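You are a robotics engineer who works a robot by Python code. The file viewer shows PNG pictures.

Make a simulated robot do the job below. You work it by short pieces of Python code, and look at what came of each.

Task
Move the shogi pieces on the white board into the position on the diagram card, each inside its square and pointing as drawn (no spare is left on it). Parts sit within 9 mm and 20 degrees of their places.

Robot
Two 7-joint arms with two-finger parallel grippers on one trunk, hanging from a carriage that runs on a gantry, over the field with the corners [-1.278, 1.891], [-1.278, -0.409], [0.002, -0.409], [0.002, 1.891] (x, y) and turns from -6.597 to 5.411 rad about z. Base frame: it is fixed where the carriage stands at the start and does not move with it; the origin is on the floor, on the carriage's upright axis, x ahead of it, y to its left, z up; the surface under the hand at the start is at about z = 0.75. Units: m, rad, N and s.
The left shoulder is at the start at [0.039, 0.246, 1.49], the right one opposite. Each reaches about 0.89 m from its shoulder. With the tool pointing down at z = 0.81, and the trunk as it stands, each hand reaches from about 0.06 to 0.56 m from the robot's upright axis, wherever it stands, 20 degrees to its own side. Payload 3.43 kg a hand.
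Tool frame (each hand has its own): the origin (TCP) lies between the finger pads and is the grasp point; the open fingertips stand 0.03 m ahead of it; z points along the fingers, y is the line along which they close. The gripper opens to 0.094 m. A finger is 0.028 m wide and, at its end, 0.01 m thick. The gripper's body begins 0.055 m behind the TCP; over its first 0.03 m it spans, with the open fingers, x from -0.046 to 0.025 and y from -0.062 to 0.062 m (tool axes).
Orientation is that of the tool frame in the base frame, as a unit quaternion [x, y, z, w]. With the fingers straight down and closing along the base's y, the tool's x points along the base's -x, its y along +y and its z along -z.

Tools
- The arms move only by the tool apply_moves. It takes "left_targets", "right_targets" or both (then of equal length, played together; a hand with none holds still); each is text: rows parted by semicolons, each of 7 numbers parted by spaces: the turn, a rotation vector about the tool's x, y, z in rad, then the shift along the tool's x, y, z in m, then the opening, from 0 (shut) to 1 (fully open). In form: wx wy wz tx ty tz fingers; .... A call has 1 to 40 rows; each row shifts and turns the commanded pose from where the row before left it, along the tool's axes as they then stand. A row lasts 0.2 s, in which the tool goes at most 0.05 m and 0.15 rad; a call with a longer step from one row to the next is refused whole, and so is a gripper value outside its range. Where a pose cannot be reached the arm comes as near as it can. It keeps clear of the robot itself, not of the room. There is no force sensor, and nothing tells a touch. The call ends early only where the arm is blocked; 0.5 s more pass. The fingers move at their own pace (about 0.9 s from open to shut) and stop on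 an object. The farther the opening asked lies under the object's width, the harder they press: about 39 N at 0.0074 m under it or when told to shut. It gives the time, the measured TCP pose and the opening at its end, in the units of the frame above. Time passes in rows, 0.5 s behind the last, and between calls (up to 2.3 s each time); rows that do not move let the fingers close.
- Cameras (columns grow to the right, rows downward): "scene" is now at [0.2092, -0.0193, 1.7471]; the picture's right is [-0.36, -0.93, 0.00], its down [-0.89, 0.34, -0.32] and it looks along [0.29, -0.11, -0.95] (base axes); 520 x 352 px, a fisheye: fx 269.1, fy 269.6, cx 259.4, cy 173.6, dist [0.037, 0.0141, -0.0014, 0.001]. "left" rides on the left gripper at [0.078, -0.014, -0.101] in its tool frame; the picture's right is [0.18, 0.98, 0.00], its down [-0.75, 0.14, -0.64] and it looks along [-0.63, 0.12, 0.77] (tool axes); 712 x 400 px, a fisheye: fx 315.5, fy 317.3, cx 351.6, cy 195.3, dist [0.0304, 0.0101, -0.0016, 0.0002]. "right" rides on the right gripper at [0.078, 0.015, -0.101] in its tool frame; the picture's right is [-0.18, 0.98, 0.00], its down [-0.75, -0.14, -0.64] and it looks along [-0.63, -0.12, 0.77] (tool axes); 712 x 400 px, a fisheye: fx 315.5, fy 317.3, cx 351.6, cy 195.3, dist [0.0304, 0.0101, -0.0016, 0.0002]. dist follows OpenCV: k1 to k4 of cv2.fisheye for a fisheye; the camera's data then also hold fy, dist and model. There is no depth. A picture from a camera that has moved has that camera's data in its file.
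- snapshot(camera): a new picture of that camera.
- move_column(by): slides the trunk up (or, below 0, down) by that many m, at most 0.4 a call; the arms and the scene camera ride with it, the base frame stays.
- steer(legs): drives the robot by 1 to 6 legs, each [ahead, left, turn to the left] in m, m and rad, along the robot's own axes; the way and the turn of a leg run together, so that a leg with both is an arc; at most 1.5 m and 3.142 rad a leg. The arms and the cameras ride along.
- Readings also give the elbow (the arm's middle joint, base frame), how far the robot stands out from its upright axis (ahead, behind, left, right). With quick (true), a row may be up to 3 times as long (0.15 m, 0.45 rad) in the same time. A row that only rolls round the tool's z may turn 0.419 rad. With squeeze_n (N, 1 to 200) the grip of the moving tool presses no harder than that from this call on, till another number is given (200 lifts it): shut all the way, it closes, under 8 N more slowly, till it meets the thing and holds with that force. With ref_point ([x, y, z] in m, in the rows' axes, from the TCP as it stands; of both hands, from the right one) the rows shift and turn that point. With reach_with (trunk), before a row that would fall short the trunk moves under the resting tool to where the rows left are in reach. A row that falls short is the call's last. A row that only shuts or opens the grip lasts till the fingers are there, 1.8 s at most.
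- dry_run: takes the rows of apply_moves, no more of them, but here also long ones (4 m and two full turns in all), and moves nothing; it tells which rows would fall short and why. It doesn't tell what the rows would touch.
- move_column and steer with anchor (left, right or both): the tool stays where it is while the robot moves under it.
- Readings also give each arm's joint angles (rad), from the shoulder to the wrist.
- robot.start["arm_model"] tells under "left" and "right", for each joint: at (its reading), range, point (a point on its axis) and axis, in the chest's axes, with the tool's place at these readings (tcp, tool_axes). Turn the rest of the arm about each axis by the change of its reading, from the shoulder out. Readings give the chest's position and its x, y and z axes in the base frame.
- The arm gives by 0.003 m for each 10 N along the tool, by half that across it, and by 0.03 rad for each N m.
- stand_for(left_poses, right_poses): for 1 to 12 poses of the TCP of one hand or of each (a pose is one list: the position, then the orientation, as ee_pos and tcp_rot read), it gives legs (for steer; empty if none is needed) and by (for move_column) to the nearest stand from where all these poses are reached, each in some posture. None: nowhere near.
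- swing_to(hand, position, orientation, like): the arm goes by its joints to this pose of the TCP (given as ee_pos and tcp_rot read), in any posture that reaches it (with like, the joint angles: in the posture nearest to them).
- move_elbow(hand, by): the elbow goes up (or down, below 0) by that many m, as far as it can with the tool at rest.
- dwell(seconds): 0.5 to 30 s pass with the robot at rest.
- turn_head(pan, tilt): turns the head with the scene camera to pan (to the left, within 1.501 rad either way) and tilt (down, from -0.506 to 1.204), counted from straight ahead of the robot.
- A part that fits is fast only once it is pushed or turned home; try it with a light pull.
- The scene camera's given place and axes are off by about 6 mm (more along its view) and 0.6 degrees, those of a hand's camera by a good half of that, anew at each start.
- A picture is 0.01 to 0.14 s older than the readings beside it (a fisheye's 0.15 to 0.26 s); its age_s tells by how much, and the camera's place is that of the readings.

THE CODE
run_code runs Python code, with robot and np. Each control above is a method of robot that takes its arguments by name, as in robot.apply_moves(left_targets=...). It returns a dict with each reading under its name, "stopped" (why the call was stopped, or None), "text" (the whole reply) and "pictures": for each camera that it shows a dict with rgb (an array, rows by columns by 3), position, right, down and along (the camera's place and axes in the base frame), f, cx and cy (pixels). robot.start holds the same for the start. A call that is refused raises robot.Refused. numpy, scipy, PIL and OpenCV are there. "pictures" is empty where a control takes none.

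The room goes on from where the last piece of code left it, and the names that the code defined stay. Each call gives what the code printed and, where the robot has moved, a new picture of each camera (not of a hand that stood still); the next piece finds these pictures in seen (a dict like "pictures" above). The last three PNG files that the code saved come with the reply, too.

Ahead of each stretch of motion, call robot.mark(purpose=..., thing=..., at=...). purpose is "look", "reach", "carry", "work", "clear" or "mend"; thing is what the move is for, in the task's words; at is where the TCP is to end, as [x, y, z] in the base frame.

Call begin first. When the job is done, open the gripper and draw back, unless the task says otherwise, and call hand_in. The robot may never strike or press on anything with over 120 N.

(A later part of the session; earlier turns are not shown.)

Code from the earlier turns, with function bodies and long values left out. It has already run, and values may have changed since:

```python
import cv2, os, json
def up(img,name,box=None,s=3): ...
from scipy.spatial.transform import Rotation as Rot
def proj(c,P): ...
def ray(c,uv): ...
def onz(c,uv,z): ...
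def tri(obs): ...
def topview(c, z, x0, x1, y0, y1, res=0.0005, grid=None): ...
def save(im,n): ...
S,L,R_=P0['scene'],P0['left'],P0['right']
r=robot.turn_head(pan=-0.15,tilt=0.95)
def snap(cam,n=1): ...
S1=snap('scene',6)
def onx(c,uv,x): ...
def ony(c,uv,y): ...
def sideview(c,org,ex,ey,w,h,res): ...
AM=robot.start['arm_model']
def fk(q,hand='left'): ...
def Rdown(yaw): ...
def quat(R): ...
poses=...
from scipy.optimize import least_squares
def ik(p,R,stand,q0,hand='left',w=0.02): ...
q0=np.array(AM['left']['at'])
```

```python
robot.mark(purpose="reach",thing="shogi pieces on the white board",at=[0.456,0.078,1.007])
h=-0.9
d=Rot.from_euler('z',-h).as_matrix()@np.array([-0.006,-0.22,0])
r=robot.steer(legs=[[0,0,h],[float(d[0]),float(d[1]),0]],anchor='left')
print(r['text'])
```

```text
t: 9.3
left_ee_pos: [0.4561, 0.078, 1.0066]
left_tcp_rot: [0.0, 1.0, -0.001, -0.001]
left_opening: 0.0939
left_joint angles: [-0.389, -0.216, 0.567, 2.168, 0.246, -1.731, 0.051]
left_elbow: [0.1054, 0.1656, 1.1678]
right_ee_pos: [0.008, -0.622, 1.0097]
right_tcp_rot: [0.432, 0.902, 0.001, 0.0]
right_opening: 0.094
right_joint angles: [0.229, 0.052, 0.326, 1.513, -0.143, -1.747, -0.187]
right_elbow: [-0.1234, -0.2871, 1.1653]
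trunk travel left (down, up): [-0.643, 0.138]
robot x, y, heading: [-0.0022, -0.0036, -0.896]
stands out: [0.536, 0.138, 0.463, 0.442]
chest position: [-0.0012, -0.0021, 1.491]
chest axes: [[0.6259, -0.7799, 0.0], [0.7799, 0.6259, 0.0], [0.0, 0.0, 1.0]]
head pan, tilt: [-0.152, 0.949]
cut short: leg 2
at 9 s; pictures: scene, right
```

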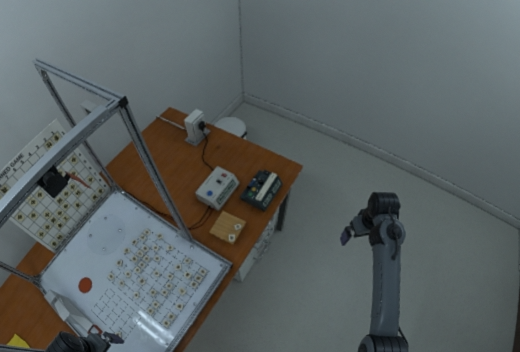

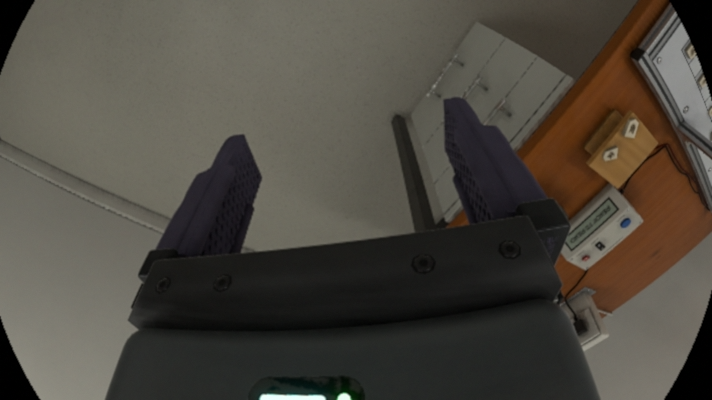

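```python
print({k:v for k,v in r.items() if k not in('pictures','text')})
last=r
def pose_of(r,hand='left'):
    return np.array(r[hand+'_ee_pos'],float),Rot.from_quat(r[hand+'_tcp_rot']).as_matrix()
def rows_from(p,R,samples):
    rows=[]
    for (p2,R2,o) in samples:
        w=Rot.from_matrix(R.T@R2).as_rotvec(); t=R.T@(np.array(p2)-p)
        rows.append(np.r_[w,t,o]); p,R=np.array(p2),R2
    return rows
def fmt(rows): return '; '.join(' '.join('%.5f'%v for v in r) for r in rows)
def line(p,R,o,p2,R2,o2,step=0.04,rstep=0.13):
    p=np.array(p);p2=np.array(p2)
    w=Rot.from_matrix(R.T@R2).as_rotvec()
    n=int(max(1,np.ceil(np.linalg.norm(p2-p)/step),np.ceil(np.linalg.norm(w)/rstep)))
    return [(p+(p2-p)*k/n,R@Rot.from_rotvec(w*k/n).as_matrix(),o+(o2-o)*k/n) for k in range(1,n+1)]
def Rpitch(pitch,yaw=0):
    return Rot.from_euler('z',yaw).as_matrix()@Rot.from_euler('y',-pitch).as_matrix()@np.diag([-1.,1,-1])
p,R=pose_of(r)
Rl=Rpitch(np.radians(56),np.radians(0)); print(Rl.round(2))
rows=rows_from(p,R,line(p,R,1,[0.70,0.025,1.07],Rl,1))
print(robot.dry_run(left_targets=fmt(rows))['text'])
```

```text
{'stopped': None, 't': 9.3, 'left_ee_pos': [0.4561, 0.078, 1.0066], 'left_tcp_rot': [0.0, 1.0, -0.001, -0.001], 'left_opening': 0.0939, 'left_joint angles': [-0.389, -0.216, 0.567, 2.168, 0.246, -1.731, 0.051], 'left_elbow': [0.1054, 0.1656, 1.1678], 'right_ee_pos': [0.008, -0.622, 1.0097], 'right_tcp_rot': [0.432, 0.902, 0.001, 0.0], 'right_opening': 0.094, 'right_joint angles': [0.229, 0.052, 0.326, 1.513, -0.143, -1.747, -0.187], 'right_elbow': [-0.1234, -0.2871, 1.1653], 'trunk travel left (down, up)': [-0.643, 0.138], 'robot x, y, heading': [-0.0022, -0.0036, -0.896], 'stands out': [0.536, 0.138, 0.463, 0.442], 'chest position': [-0.0012, -0.0021, 1.491], 'chest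 axes': [[0.6259, -0.7799, 0.0], [0.7799, 0.6259, 0.0], [0.0, 0.0, 1.0]], 'head pan, tilt': [-0.152, 0.949], 'cut short': 'leg 2'}
[[-0.56  0.    0.83]
 [ 0.    1.    0.  ]
 [-0.83  0.   -0.56]]
every row is in reach
at 9 s; pictures: scene
```

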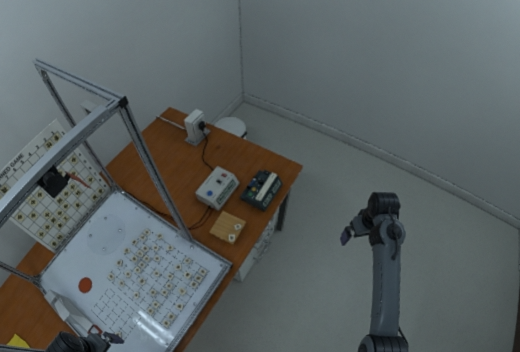

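```python
robot.mark(purpose="reach",thing="shogi pieces on the white board",at=[0.44,-0.14,1.007])
h=-0.896
d=Rot.from_euler('z',-h).as_matrix()@np.array([-0.012,-0.22,0])
r=robot.steer(legs=[[float(d[0]),float(d[1]),0]])
print(r['text'])
```

```text
t: 11.9
left_ee_pos: [0.4463, -0.1392, 1.0066]
left_tcp_rot: [-0.001, 1.0, -0.002, 0.0]
left_opening: 0.0939
left_joint angles: [-0.41, -0.173, 0.511, 2.166, 0.375, -1.737, -0.01]
left_elbow: [0.1026, -0.0388, 1.1713]
right_ee_pos: [0.0012, -0.8407, 1.0102]
right_tcp_rot: [0.431, 0.902, 0.0, 0.0]
right_opening: 0.094
right_joint angles: [0.229, 0.052, 0.326, 1.513, -0.143, -1.747, -0.187]
right_elbow: [-0.1355, -0.5075, 1.1685]
trunk travel left (down, up): [-0.643, 0.138]
robot x, y, heading: [-0.0082, -0.2248, -0.894]
stands out: [0.536, 0.145, 0.462, 0.442]
chest position: [-0.0116, -0.2209, 1.4901]
chest axes: [[0.6288, -0.7776, 0.0001], [0.7776, 0.6288, -0.0001], [0.0, 0.0001, 1.0]]
head pan, tilt: [-0.152, 0.949]
at 12 s; pictures: scene, right, left
```

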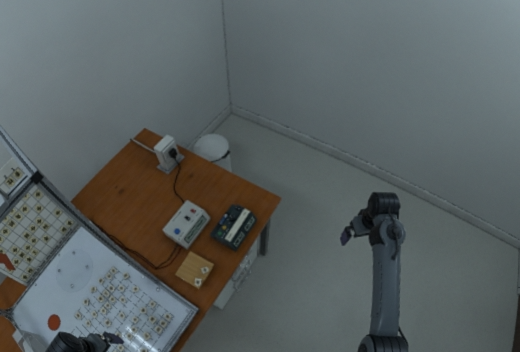

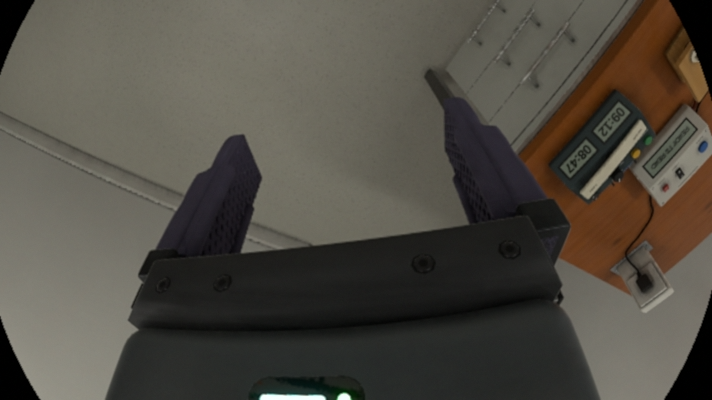

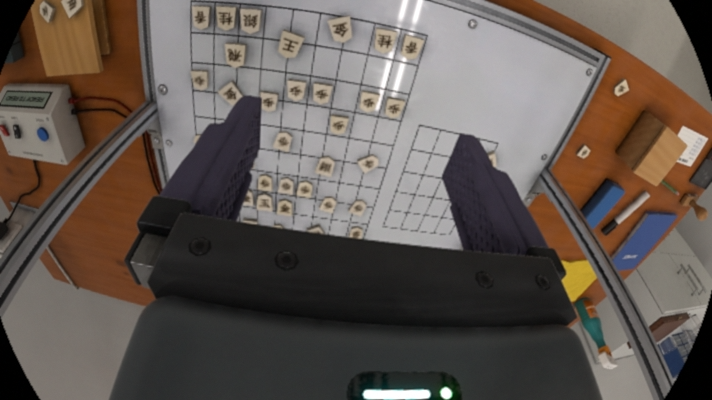

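```python
views=[]
def look(n=5):
    c=snap('left',n); c['tcp']=pose_of(last); views.append(c); return c
last=r
V1=look()
cmd=[np.array(last['left_ee_pos']),Rdown(0),1.0]
def go(samples,**kw):
    global last
    for i in range(0,len(samples),40):
        part=samples[i:i+40]
        rows=rows_from(cmd[0],cmd[1],part)
        last=robot.apply_moves(left_targets=fmt(rows),**kw)
        cmd[0],cmd[1],cmd[2]=np.array(part[-1][0]),part[-1][1],part[-1][2]
        p,R=pose_of(last)
        print('t',last['t'],'pos',p,'err mm',((p-cmd[0])*1000).round(1),'rot err deg',np.degrees(Rot.from_matrix(R@cmd[1].T).as_rotvec()).round(2),'open',last['left_opening'],'stopped',last['stopped'],{k:v for k,v in last.items() if k not in robot.start})
        if last['stopped']: raise RuntimeError(last['text'])
    return last
robot.mark(purpose="look",thing="diagram card and far ranks of the board",at=[0.70,-0.19,1.07])
go(line(*cmd,[0.60,-0.17,0.98],Rpitch(np.radians(12)),1))
V2=look()
print(last['left_joint angles'],last['left_elbow'],last['chest position'])
save(topview(V1,0.753,0.40,0.80,-0.36,0.12,0.0004,0.05),'a.png')
save(topview(V2,0.753,0.50,0.90,-0.36,0.12,0.0004,0.05),'b.png')
```

```text
t 13.1 pos [ 0.602  -0.166   0.9783] err mm [ 2.   4.  -1.7] rot err deg [-0.04  0.29  0.34] open 0.0939 stopped None {"left joints allow a turn about the tool's z of": [5.411, -5.411]}
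[-0.079, -0.017, 0.6, 1.77, 0.346, -1.494, -0.049] [0.2123, -0.0896, 1.1504] [-0.0117, -0.2212, 1.4901]
at 13 s; pictures: scene, left, a.png, b.png
```

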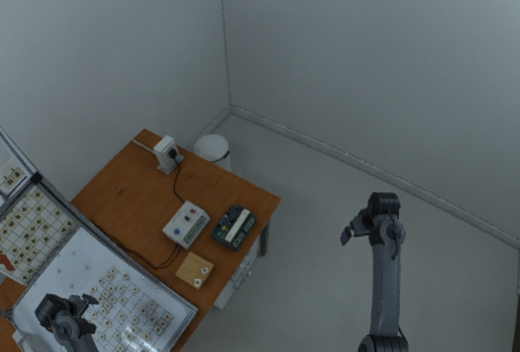

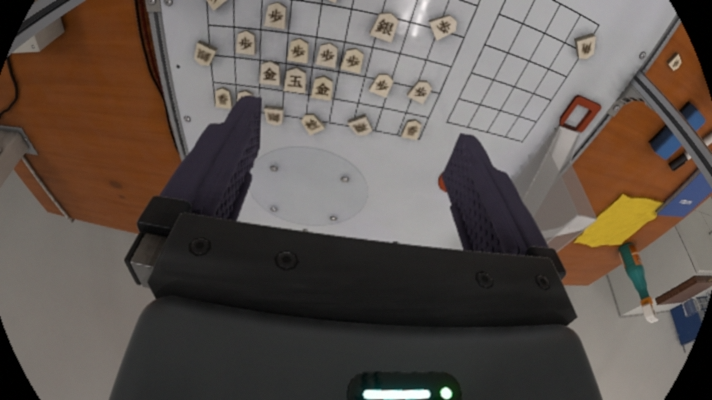

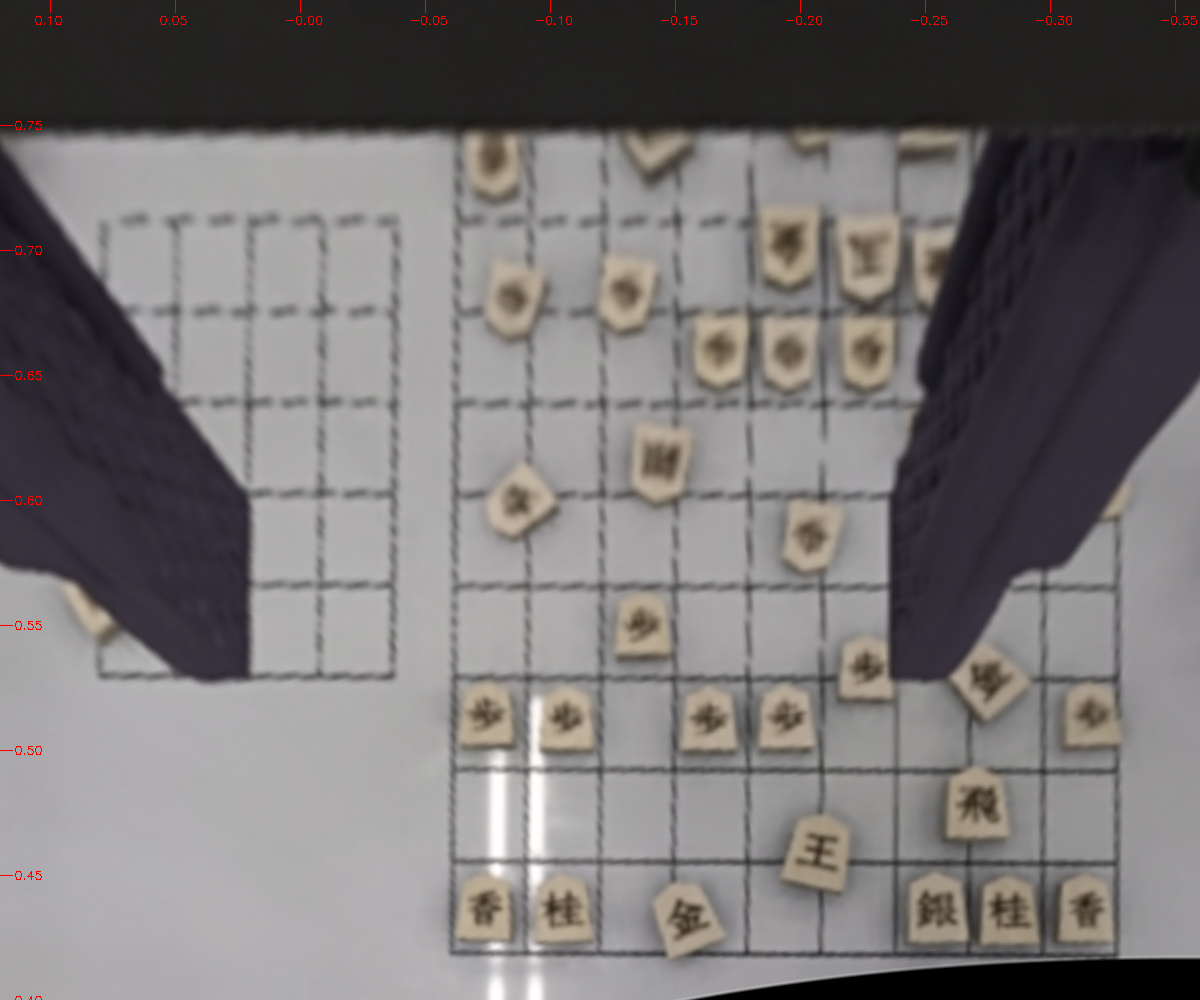

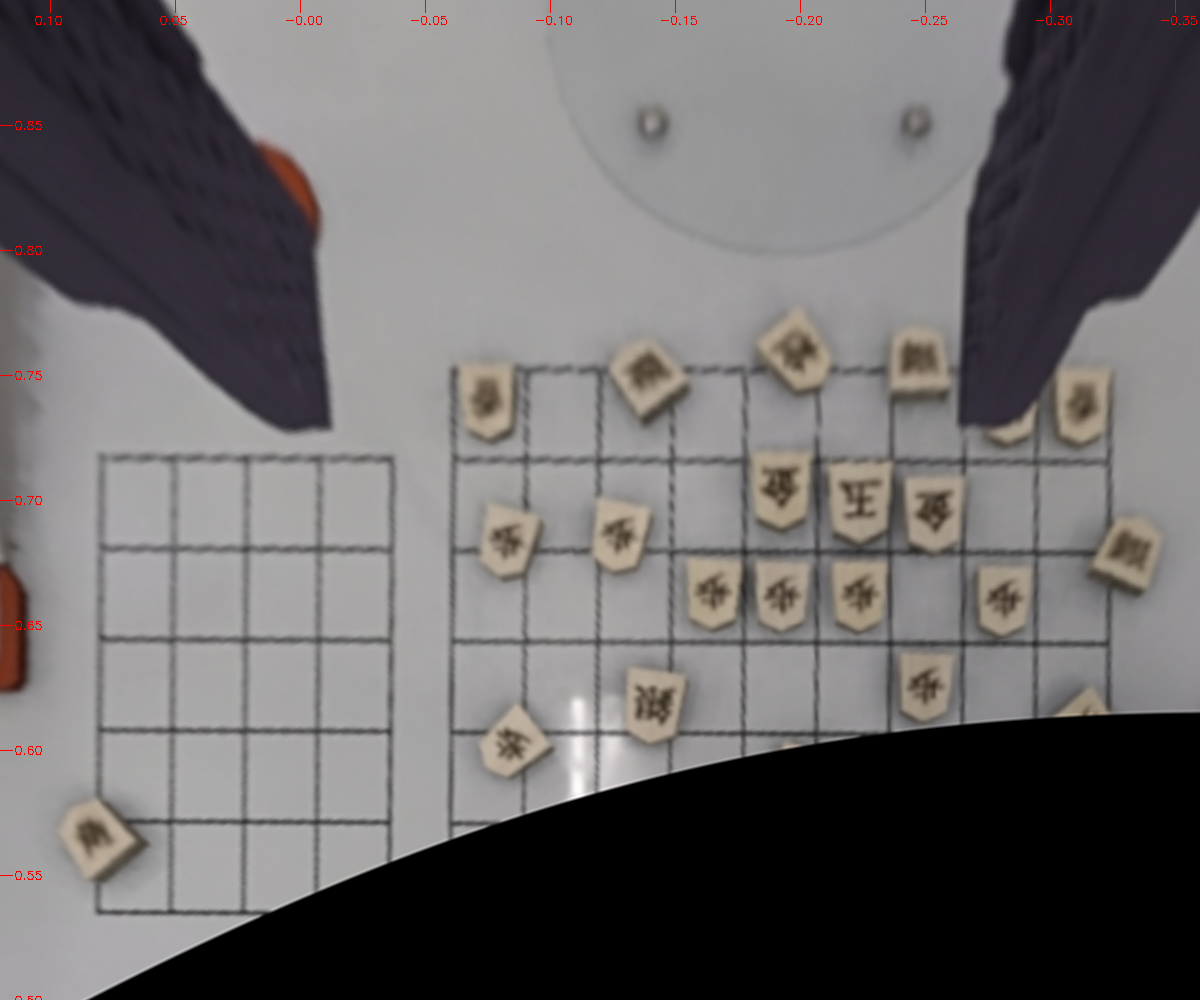

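```python
s=robot.snapshot(camera='left'); print({k:v for k,v in s.items() if k!='pictures'})
print(V2['position'], cmd[0]+cmd[1]@np.array([0.078,-0.014,-0.101]))
go(line(*cmd,[0.70,-0.19,1.07],Rpitch(np.radians(56)),1))
V3=look(8)
print(last['left_joint angles'],last['left_elbow'],last['chest position'])
up(V3['rgb'],'a.png',(220,0,500,260),5)
```

```text
{'stopped': None, 'text': 'taken', 'taken': ''}
[ 0.5057 -0.1832  1.0601] [ 0.50270541 -0.184       1.0625758 ]
t 15.3 pos [ 0.7013 -0.1887  1.0685] err mm [ 1.3  1.3 -1.5] rot err deg [-0.11  0.05  0.46] open 0.0939 stopped None {"left joints allow a turn about the tool's z of": [5.061, -0.873]}
[-0.145, 0.024, 0.463, 1.838, 0.433, -0.764, 0.024] [0.2117, -0.07, 1.1503] [-0.0116, -0.2213, 1.4901]
at 15 s; pictures: scene, left, a.png
```

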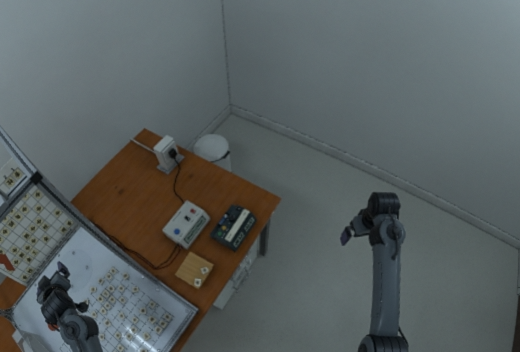

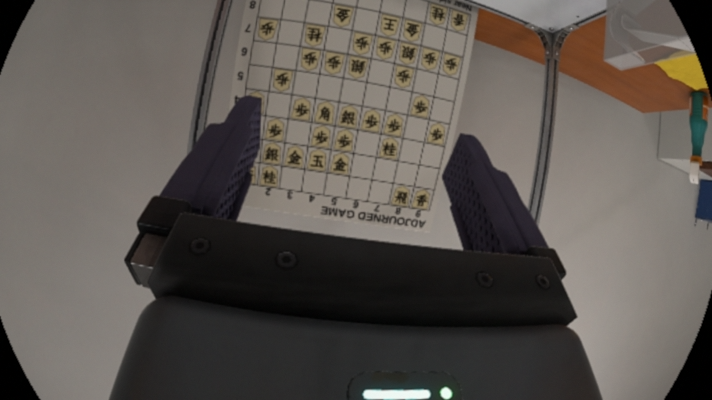

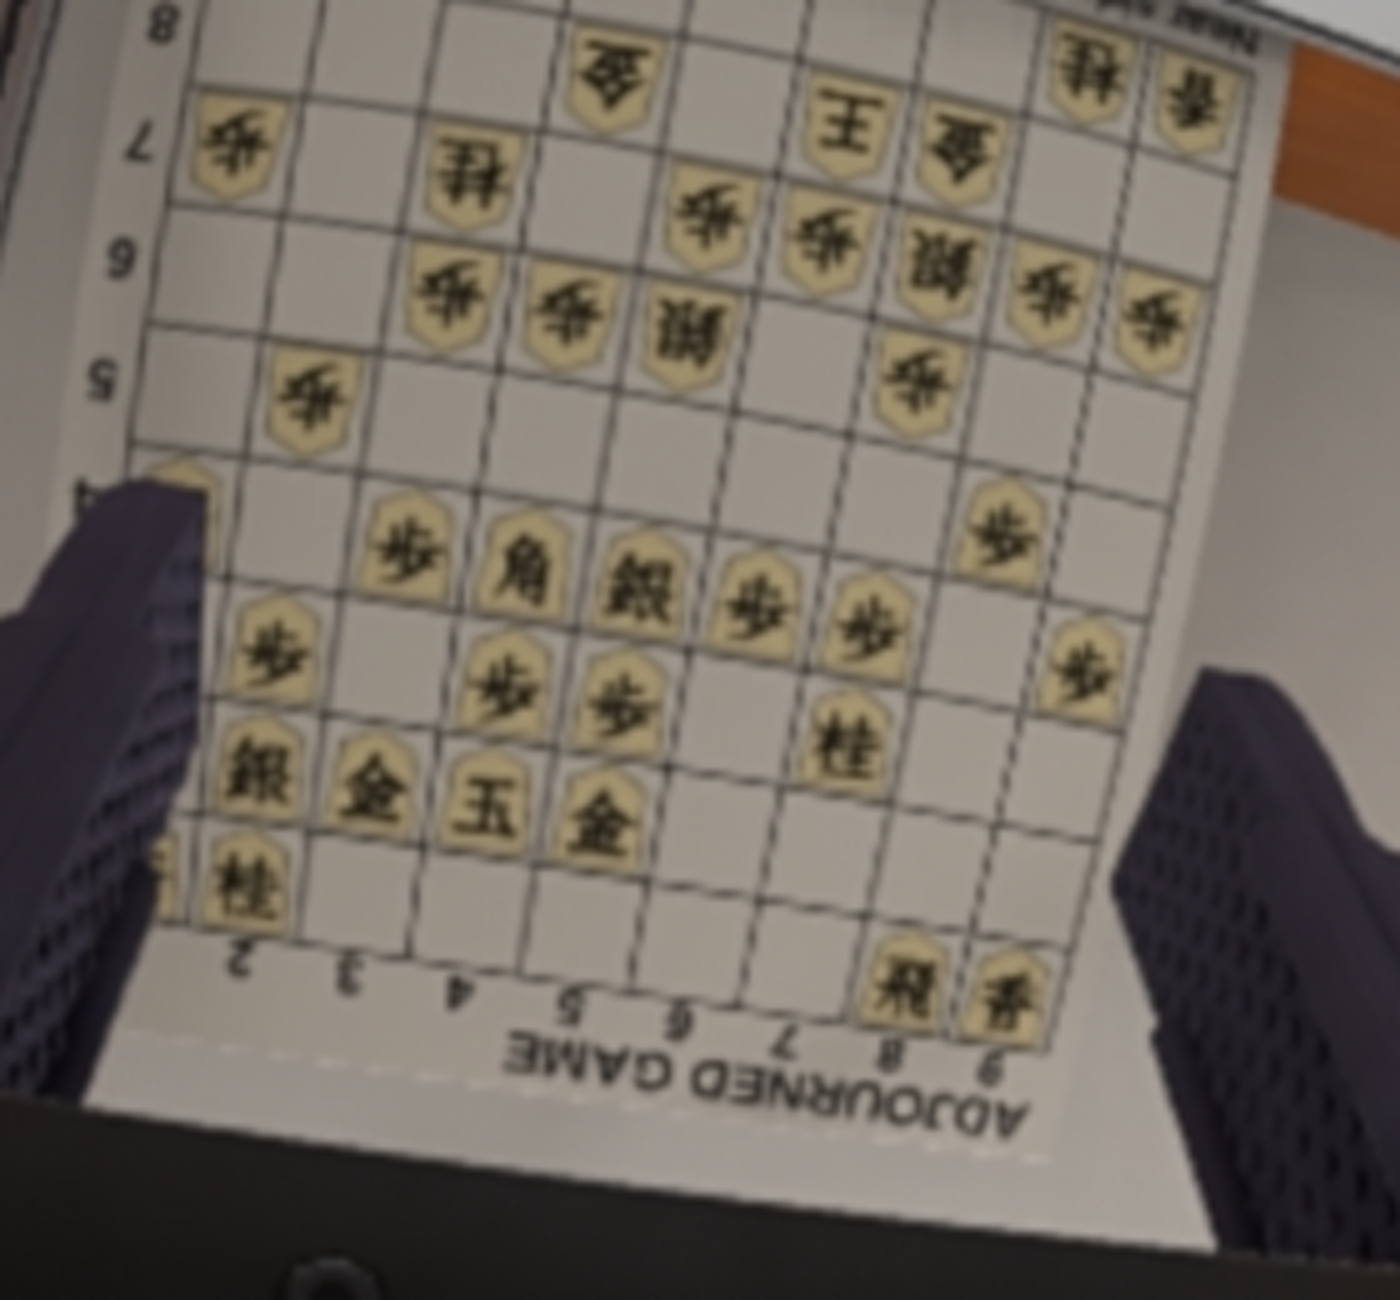

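```python
robot.mark(purpose="look",thing="diagram card",at=[0.70,-0.19,0.88])
last=robot.move_column(by=-0.19)
print(last['text'])
cmd[0]=cmd[0]+np.array([0,0,-0.19])
V4=look(8)
last=robot.turn_head(pan=0.93,tilt=0.85)
S2=snap('scene',6)
im=np.ascontiguousarray(V4['rgb'][::-1,::-1])
up(im,'a.png',(712-520,400-260,712-200,400),4)
up(S2['rgb'],'b.png',(130,0,390,260),5)
```

```text
t: 18.2
left_ee_pos: [0.7019, -0.1887, 0.8787]
left_tcp_rot: [-0.003, 0.883, 0.0, 0.469]
left_opening: 0.0939
left_joint angles: [-0.145, 0.024, 0.464, 1.84, 0.431, -0.766, 0.023]
left_elbow: [0.2093, -0.0676, 0.9616]
right_ee_pos: [0.0011, -0.8413, 0.8196]
right_tcp_rot: [0.431, 0.902, 0.0, 0.001]
right_opening: 0.094
right_joint angles: [0.229, 0.051, 0.326, 1.515, -0.147, -1.749, -0.185]
right_elbow: [-0.1321, -0.5076, 0.9783]
trunk travel left (down, up): [-0.453, 0.328]
robot x, y, heading: [-0.0082, -0.2253, -0.894]
stands out: [0.536, 0.094, 0.636, 0.442]
chest position: [-0.0115, -0.2229, 1.2998]
chest axes: [[0.6288, -0.7775, 0.0], [0.7775, 0.6288, 0.0], [0.0, 0.0, 1.0]]
head pan, tilt: [-0.152, 0.949]
at 20 s; pictures: scene, right, left, a.png, b.png
```

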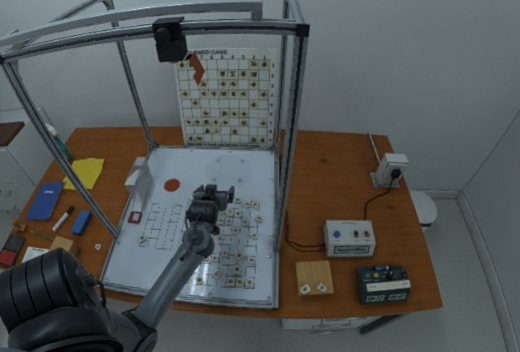

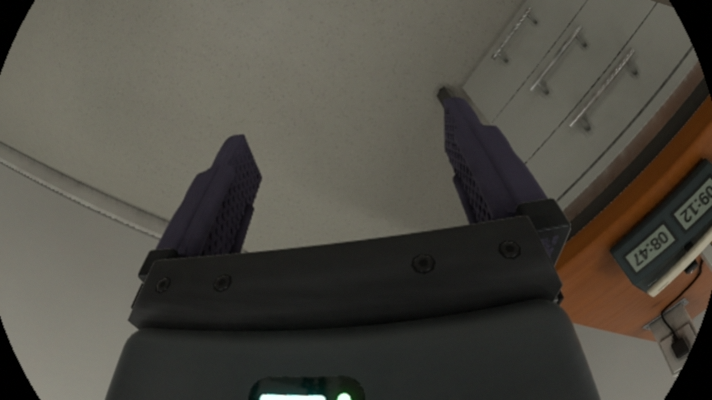

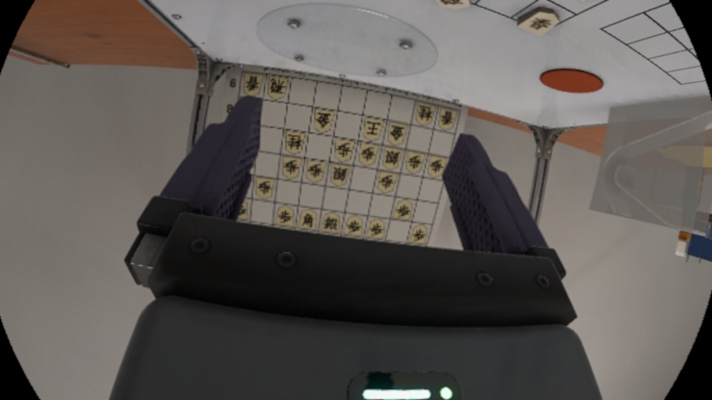

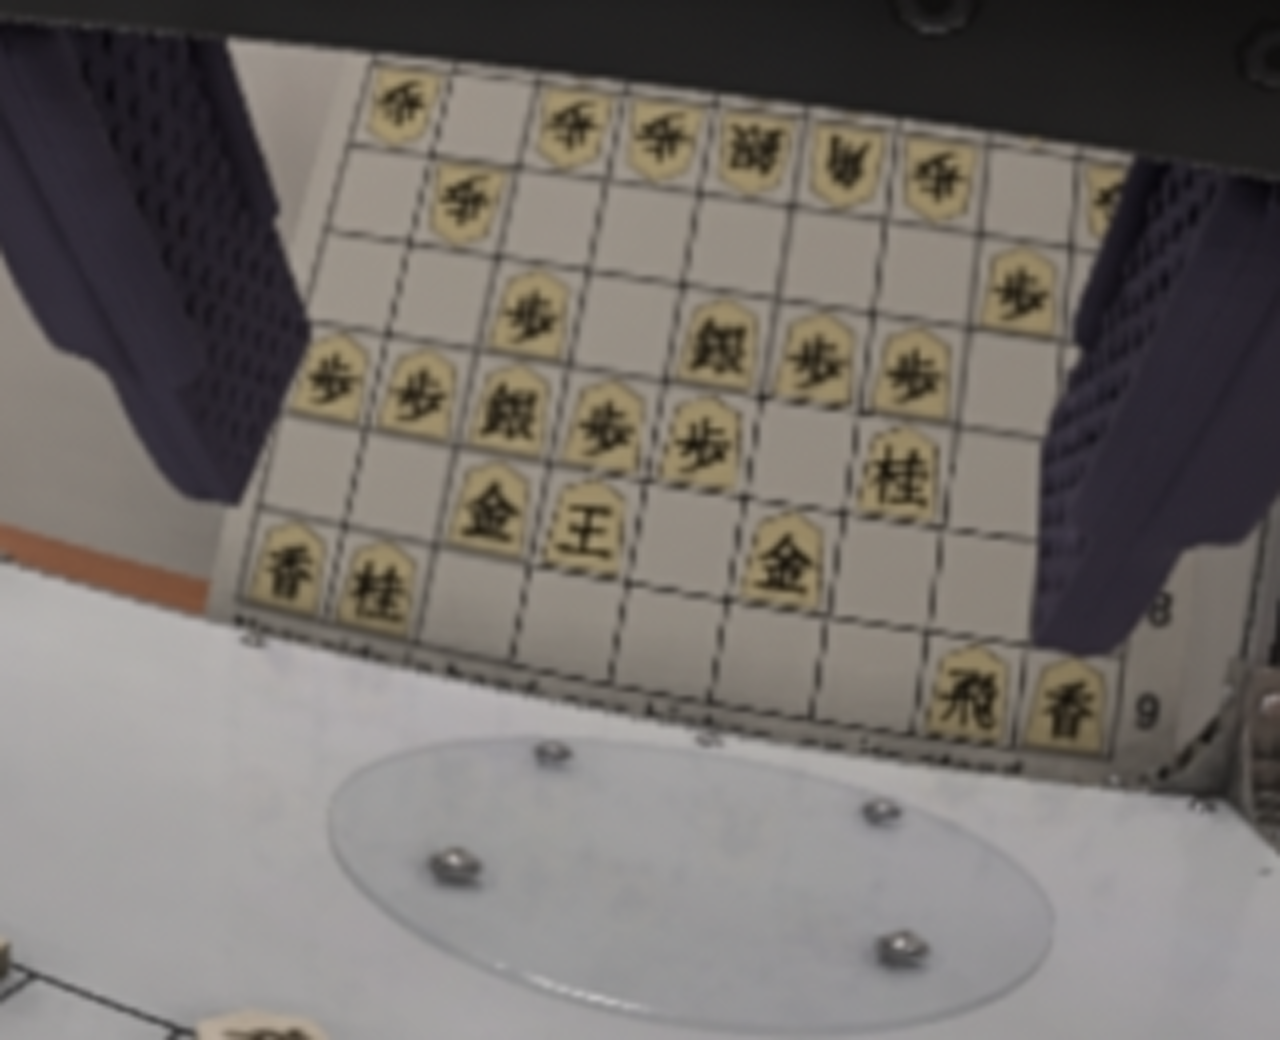

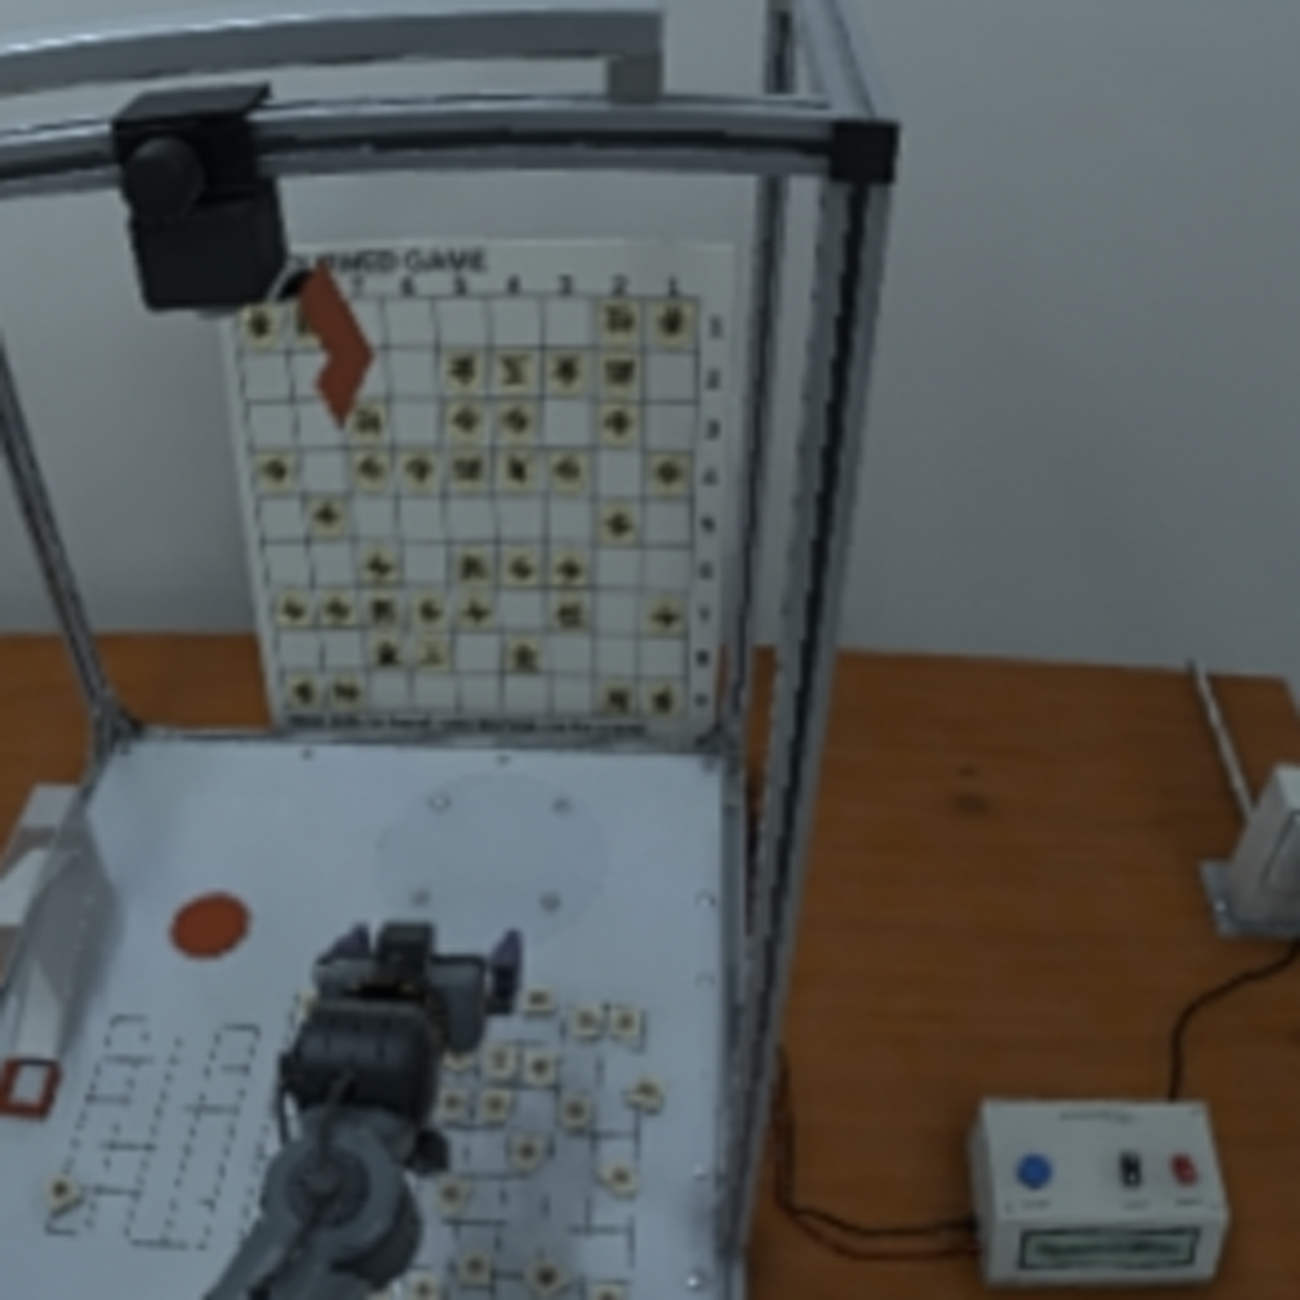

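```python
def patch(c,x,y,z,half=0.03,res=0.0002):
    return topview(c,z,x-half,x+half-1e-9,y-half,y+half-1e-9,res)[:int(2*half/res)-1,:int(2*half/res)-1]
t1=tri([(L,(518,30)),(V1,(621,87))]); t2=tri([(L,(482,113)),(V1,(583,151)),(V2,(675,62))])
s1=tri([(R_,(195,24)),(V1,(47,11))]); s2=tri([(R_,(234,6)),(V1,(72,4))])
print(t1,t2,s1,s2,sep='\n')
row1=[patch(c,*t[0]) for t in (t1,t2) for c in (L,V1)]
row2=[patch(c,*t[0]) for t in (s1,s2) for c in (R_,V1)]
row3=[patch(V2,0.75,-0.138,0.755),patch(V2,0.76,-0.198,0.755),patch(V2,0.755,-0.247,0.755),patch(V2,0.68,-0.33,0.755)]
row4=[patch(L,0.513,-0.10,0.755),patch(R_,0.515,-0.322,0.755),patch(L,0.565,0.082,0.755),patch(V2,0.565,0.08,0.755)]
save(np.vstack([np.hstack(r) for r in (row1,row2,row3,row4)]),'a.png')
S3=snap('scene',20)
up(S3['rgb'],'b.png',(178,130,278,155),14)
up(S3['rgb'],'c.png',(60,130,360,320),5)
```

```text
(array([0.39297076, 0.28520881, 0.71238059]), [array([0.1, 0.1]), array([-0.1, -0.1])])
(array([0.52003319, 0.27917108, 0.71453349]), [array([0.1, 0.6]), array([0.6, 0.5]), array([-0.7, -1.3])])
(array([ 0.42031695, -0.54675368,  0.76325034]), [array([-0.2, -0. ]), array([0.1, 0. ])])
(array([ 0.41533546, -0.49516018,  0.76451933]), [array([-0.4, -0.6]), array([0.3, 0.5])])
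at 20 s; pictures: a.png, b.png, c.png
```

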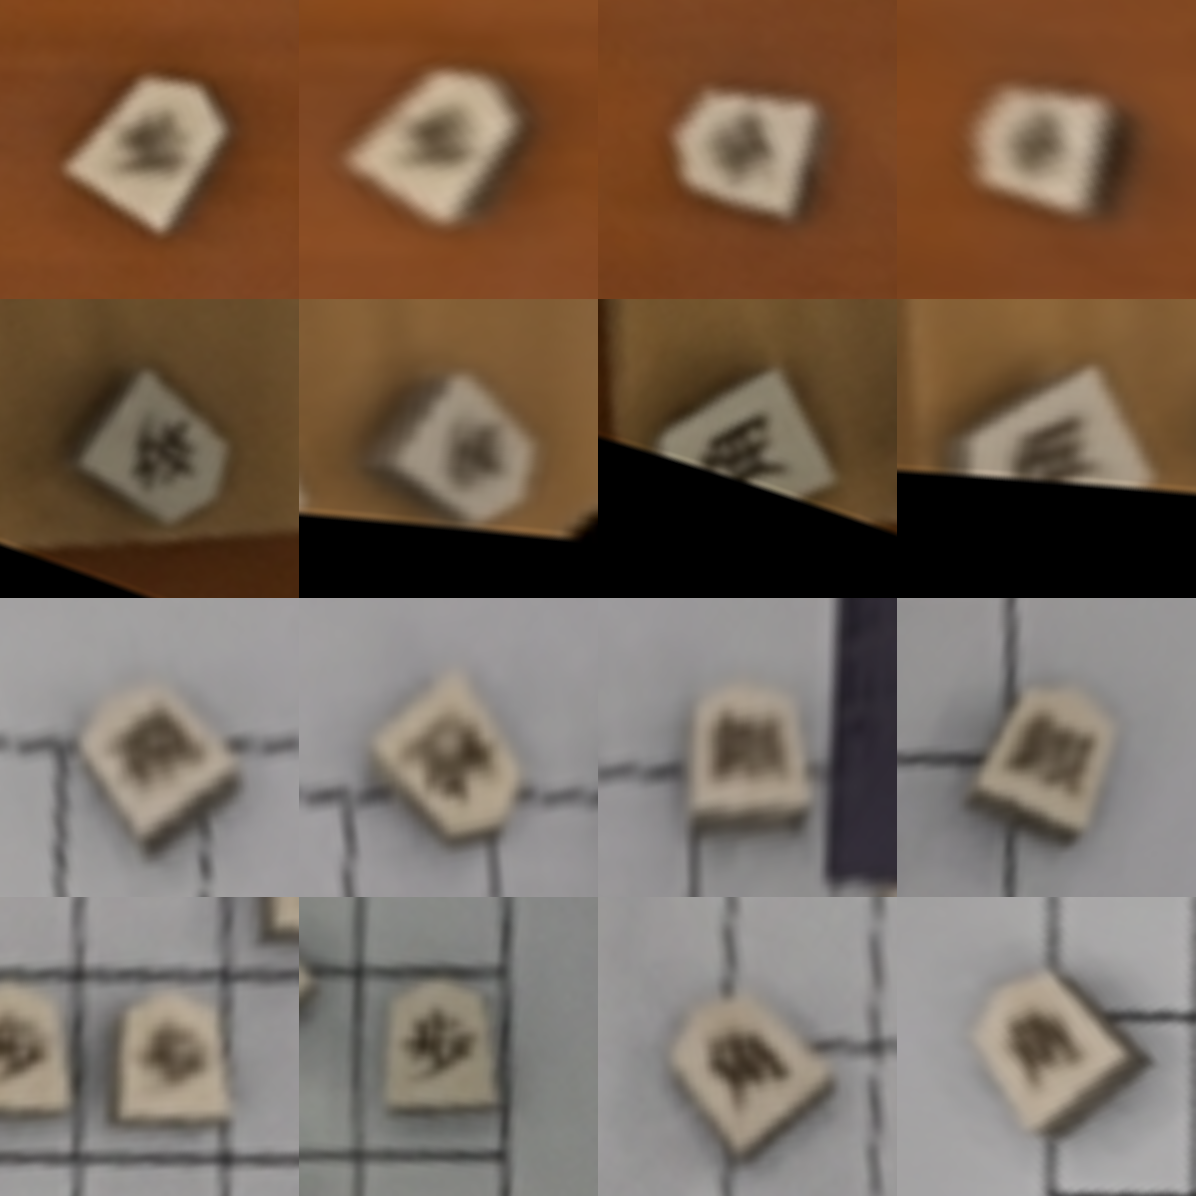

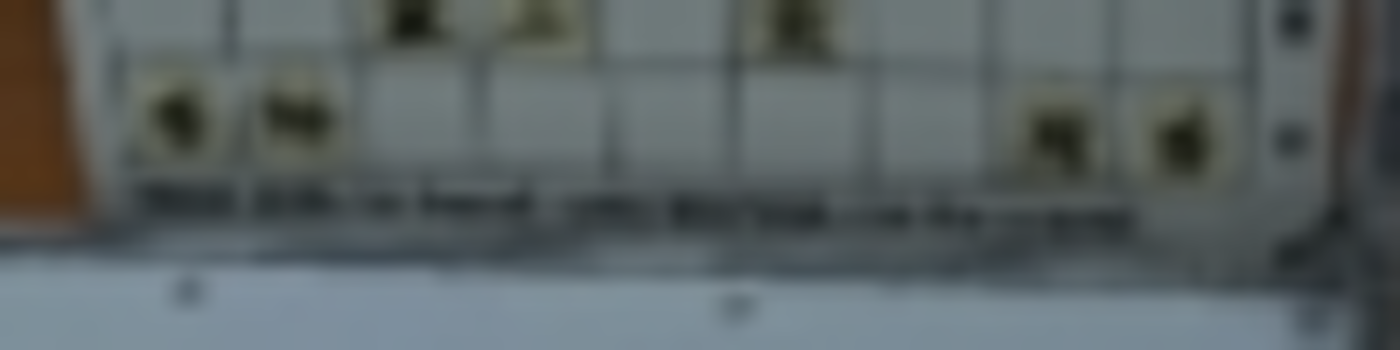

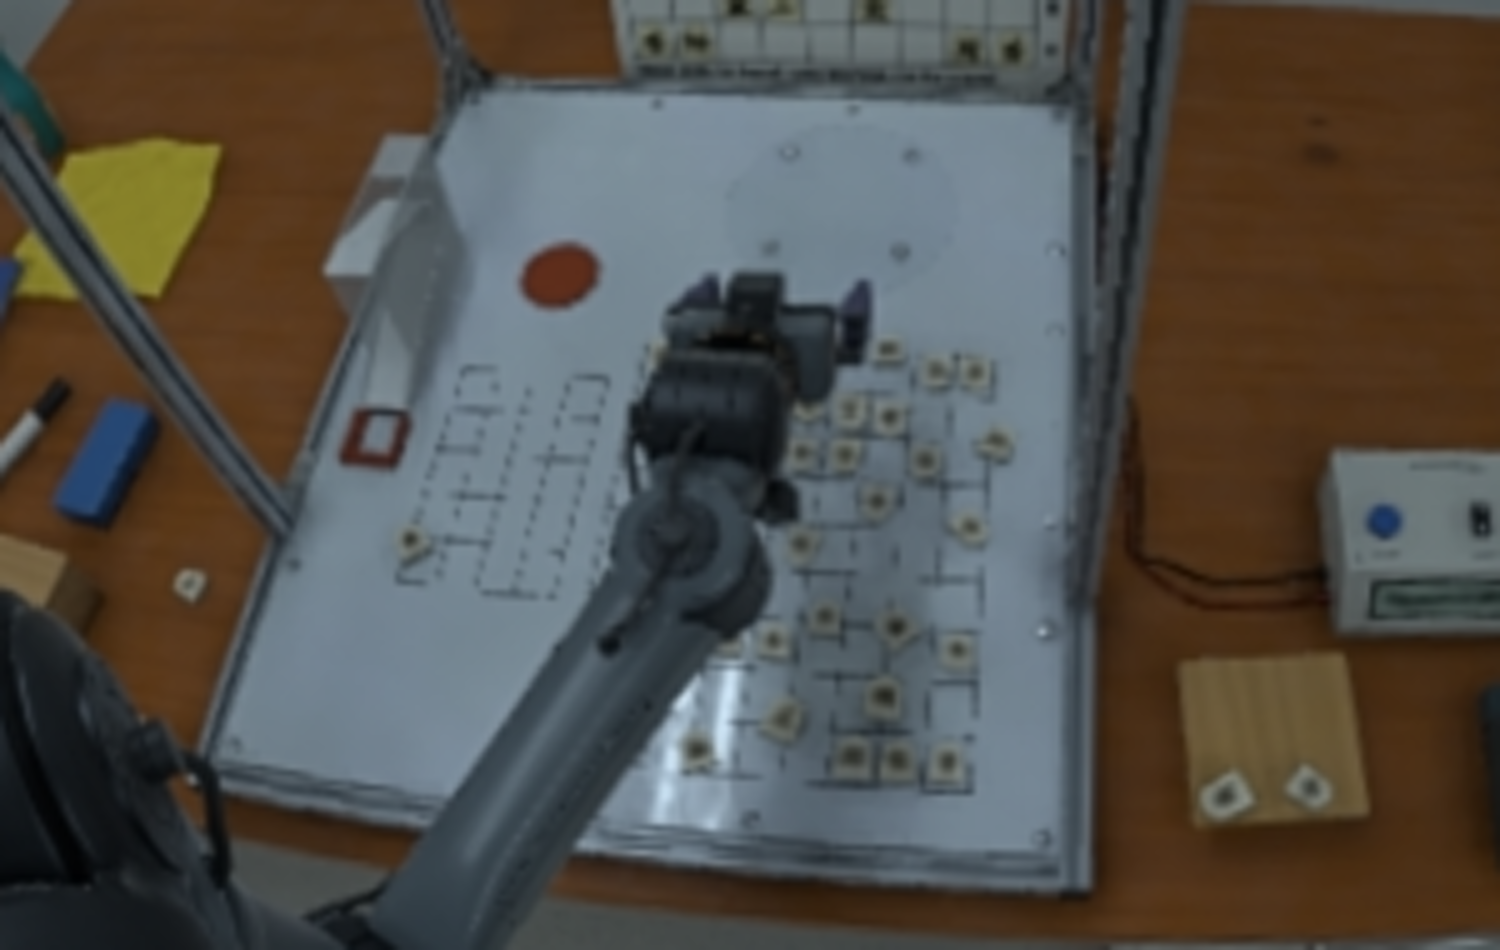

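```python
from scipy.ndimage import map_coordinates, gaussian_filter
def camR(c):
    M=np.stack([c['right'],c['down'],c['along']],1); U,_,Vt=np.linalg.svd(M); return U@Vt
# nominal mount from start picture
pS,RS=pose_of(robot.start)
print(RS.T@(L['position']-pS), (RS.T@camR(L)).round(4))
for c in views:
    p,R=c['tcp']; print(R.T@(c['position']-p),(R.T@camR(c)).round(4).ravel())
def withpose(c,pos,Rc):
    d=dict(c); d['position']=pos; d['right'],d['down'],d['along']=Rc[:,0],Rc[:,1],Rc[:,2]; return d
def adj(c,e):
    # e: correction in camera frame (t, rotvec)
    Rc=camR(c); return withpose(c,c['position']+Rc@e[:3],Rc@Rot.from_rotvec(e[3:6]).as_matrix())
# board params: x0,y0 (near right corner), z, yaw, dx, dy, small grid offset u,v
B=np.array([0.4196,-0.331,0.745,0.0,0.0375,0.0303,0.1125,0.2975])
def b2w(B,u,v,h=0.0):
    u=np.asarray(u,float);v=np.asarray(v,float);c,s=np.cos(B[3]),np.sin(B[3])
    return np.stack([B[0]+c*u-s*v,B[1]+s*u+c*v,B[2]+h+0*u],-1)
def gridpts():
    G=[]
    for g,(ni,nj) in enumerate(((9,9),(5,4))):
        for i in range(ni+1):
            for j in range(nj):
                for f in (0.25,0.5,0.75): G.append((g,i,j+f,0))   # line of const u, normal along u
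        for j in range(nj+1):
            for i in range(ni):
                for f in (0.2,0.4,0.6,0.8): G.append((g,i+f,j,1))
    return np.array(G)
GP=gridpts()
def gp_uv(B,G): return G[:,1]*B[4]+G[:,0]*B[6], G[:,2]*B[5]+G[:,0]*B[7]
def measure(c,B,rng=0.006):
    img=c['rgb'].astype(np.float32); gray=gaussian_filter(img.mean(2),0.5); chroma=img[...,0]-img[...,2]
    u,v=gp_uv(B,GP); s=np.linspace(-rng,rng,int(rng/0.0002)*2+1); out=[];pix=[]
    nu=(GP[:,3]==0)*1.0; nv=1-nu
    prof=0;chp=0
    for a in np.linspace(-0.003,0.003,7):
        P=b2w(B,u[:,None]+nu[:,None]*s+nv[:,None]*a,v[:,None]+nv[:,None]*s+nu[:,None]*a)
        q=proj(c,P); prof=prof+map_coordinates(gray,[q[...,1],q[...,0]],order=1,cval=0)/7; chp=chp+map_coordinates(chroma,[q[...,1],q[...,0]],order=1,cval=99)/7
    q0=proj(c,b2w(B,u,v)); q1=proj(c,b2w(B,u+nu*0.001,v+nv*0.001)); ppm=np.linalg.norm(q1-q0,axis=1)
    for k in range(len(GP)):
        if not(4<q0[k,0]<707 and 3<q0[k,1]<396) or ppm[k]<0.45: continue
        pr=prof[k]; w=int(max(0.0016,0.0024/ppm[k])/0.0002)
        if 2*w+3>len(s): continue
        m=w+np.argmin(pr[w:-w]-0.5*(pr[:-2*w]+pr[2*w:])); a,b=pr[m-w],pr[m+w]; bg=min(a,b)
        if bg<95 or abs(a-b)>0.10*bg or pr[m]>0.88*bg or np.abs(chp[k][m-w:m+w+1]).max()>14: continue
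        base=np.linspace(a,b,2*w+1); d=np.maximum(base-pr[m-w:m+w+1]-0.3*(bg-pr[m]),0)
        off=(d*s[m-w:m+w+1]).sum()/d.sum()
        out.append(k); pix.append(proj(c,b2w(B,u[k]+nu[k]*off,v[k]+nv[k]*off)))
    return np.array(out,int),np.array(pix)
def gres(c,B,idx,pix):
    P=onz(c,pix,B[2]); dx=P[:,0]-B[0]; dy=P[:,1]-B[1]; cs,sn=np.cos(B[3]),np.sin(B[3])
    U=cs*dx+sn*dy; V=-sn*dx+cs*dy; u,v=gp_uv(B,GP[idx])
    return np.where(GP[idx,3]==0,U-u,V-v)*1000
def pnp(c,B,it=3,verbose=True,c0=None):
    e=np.zeros(6); c=c0 or c
    for k in range(it):
        idx,pix=measure(adj(c,e),B,0.009 if k==0 else 0.005)
        s=least_squares(lambda e:np.r_[gres(adj(c,e),B,idx,pix),e[:3]*30,e[3:]*20],e,loss='soft_l1',f_scale=0.2); e=s.x
    rr=gres(adj(c,e),B,idx,pix)
    if verbose: print('n',len(idx),'mad',np.median(abs(rr)).round(3),'dpos',((adj(c,e)['position']-c['position'])*1000).round(1),'drot',np.degrees(camR(c)@e[3:]).round(2))
    keep=abs(rr)<0.7
    return adj(c,e),idx[keep],pix[keep]
for c in (L,V1,V2,V4):
    cc,c['idx'],c['pix']=pnp(c,B)
```

```text
[ 0.0782 -0.0141 -0.1016] [[ 1.821e-01 -7.540e-01 -6.311e-01]
 [ 9.833e-01  1.395e-01  1.172e-01]
 [-3.000e-04 -6.419e-01  7.668e-01]]
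[ 0.07733004 -0.01514485 -0.09983991] [ 0.1858 -0.7546 -0.6293  0.9826  0.1403  0.1218 -0.0036 -0.6409  0.7676]
[ 0.07780148 -0.01667507 -0.09964759] [ 0.185  -0.7535 -0.6309  0.9827  0.1435  0.1168  0.0026 -0.6416  0.7671]
[ 0.07781247 -0.01516235 -0.1016922 ] [ 0.1844 -0.7542 -0.6302  0.9829  0.1431  0.1163  0.0025 -0.6408  0.7677]
[ 0.07708541 -0.01580356 -0.10237674] [ 0.1843 -0.7523 -0.6326  0.9829  0.1417  0.1178  0.001  -0.6434  0.7655]
n 312 mad 0.18 dpos [ 0.1 -0.5 -1. ] drot [0.03 0.04 0.35]
n 348 mad 0.178 dpos [-0.3 -2.   1.8] drot [0.2  0.09 0.38]
n 313 mad 0.18 dpos [-3.1 -3.7  3.1] drot [0.08 0.06 0.33]
n 46 mad 0.05 dpos [-3.4 -2.7 -2.1] drot [ 0.13 -0.29  0.7 ]
at 20 s; pictures: none, as the robot has not moved
```

```python
cc,R_['idx'],R_['pix']=pnp(R_,B)
def bundle(vs,B0,e0,sig=(0.6,0.1)):
    n=len(vs)
    def f(x):
        Bx=x[:8]; out=[x[8:11]/0.0035*0.3,x[11:14]/0.006*0.3,x[14:17]/0.0035*0.3,x[17:20]/0.006*0.3]
        for i,c in enumerate(vs):
            e=x[14:20] if c is R_ else x[8:14]; d=x[20+6*i:26+6*i]
            r=gres(adj(adj(c,d),e),Bx,c['idx'],c['pix']); r=r/np.sqrt(1+(r/0.4)**2)**0.5
            out+= [r*0.6,d[:3]/(sig[0]*1e-3)*0.3,d[3:]/np.radians(sig[1])*0.3]
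        return np.concatenate(out)
    s=least_squares(f,np.r_[B0,e0,np.zeros(6+6*n)],x_scale=0.001)
    cov=np.linalg.inv(s.jac.T@s.jac)*0.09
    print('B',s.x[:8].round(5),'\n sd',np.sqrt(np.diag(cov))[:14].round(5))
    Rm=RS.T@camR(L)
    print('mount tool mm',(Rm@s.x[8:11]*1000).round(2),'deg',np.degrees(Rm@s.x[11:14]).round(2))
    for i,c in enumerate(vs):
        d=s.x[20+6*i:26+6*i]; e=s.x[14:20] if c is R_ else s.x[8:14]
        print(i,(camR(c)@d[:3]*1000).round(2),np.degrees(camR(c)@d[3:]).round(2),np.median(abs(gres(adj(adj(c,d),e),s.x[:8],c['idx'],c['pix']))).round(3))
    return s.x[:8],s.x[8:14]
B,E=bundle([L,R_,V1,V2,V4],B,np.zeros(6))
# tool-frame camera
Rm0=camR(dict(right=np.array([0.1821,0.9833,-0.0003]),down=np.array([-0.754,0.1395,-0.6419]),along=np.array([-0.6311,0.1172,0.7668])))
pm0=np.array([0.078,-0.014,-0.101])
def toolcam(c,E): return adj(withpose(c,pm0,Rm0),E)
def drawf(c,E,op,box,s):
    tc=toolcam(c,E); im=(np.clip((c['rgb']/255.)**0.6,0,1)*255).astype(np.uint8)
    im=cv2.resize(im[box[1]:box[3],box[0]:box[2]],None,fx=s,fy=s,interpolation=cv2.INTER_CUBIC)
    for sg in (-1,1):
        y=sg*op/2; y2=sg*(op/2+0.01)
        for pl in ([(-.014,y,0),(-.014,y,.03),(.014,y,.03),(.014,y,0),(-.014,y,0)],[(-.014,y,.03),(-.014,y2,.03),(.014,y2,.03),(.014,y,.03)]):
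            pl=np.array(pl); pts=np.concatenate([np.linspace(a,b,10) for a,b in zip(pl[:-1],pl[1:])])
            q=(proj(tc,pts)-box[:2]+0.5)*s-0.5
            cv2.polylines(im,[q.round().astype(np.int32)],False,(255,0,0),1)
    return im
save(np.hstack([drawf(V2,E,0.0939,(150,80,290,230),5),drawf(V2,E,0.0939,(425,115,565,265),5)]),'a.png')
```

```text
n 328 mad 0.143 dpos [ 0.1 -0.1 -1.6] drot [0.18 0.06 0.32]
B [ 0.42324 -0.32985  0.74688  0.00215  0.03768  0.03019  0.11332  0.29691] 
 sd [1.43e-03 2.52e-03 1.50e-03 1.94e-03 1.10e-04 8.00e-05 3.40e-04 8.30e-04
 2.51e-03 1.29e-03 1.03e-03 1.20e-03 1.61e-03 1.52e-03]
mount tool mm [-1.26 -2.26 -2.07] deg [-0.25 -0.23 -0.43]
0 [ 0.5   0.25 -1.05] [0.03 0.03 0.12] 0.081
1 [ 0.05  0.06 -0.02] [ 0.   -0.03  0.02] 0.062
2 [ 0.    0.31 -0.2 ] [ 0.02 -0.07  0.02] 0.089
3 [-0.73 -0.85  1.44] [-0.03  0.   -0.04] 0.05
4 [ 0.18  0.23 -0.17] [ 0.06  0.02 -0.04] 0.064
at 20 s; pictures: a.png
```

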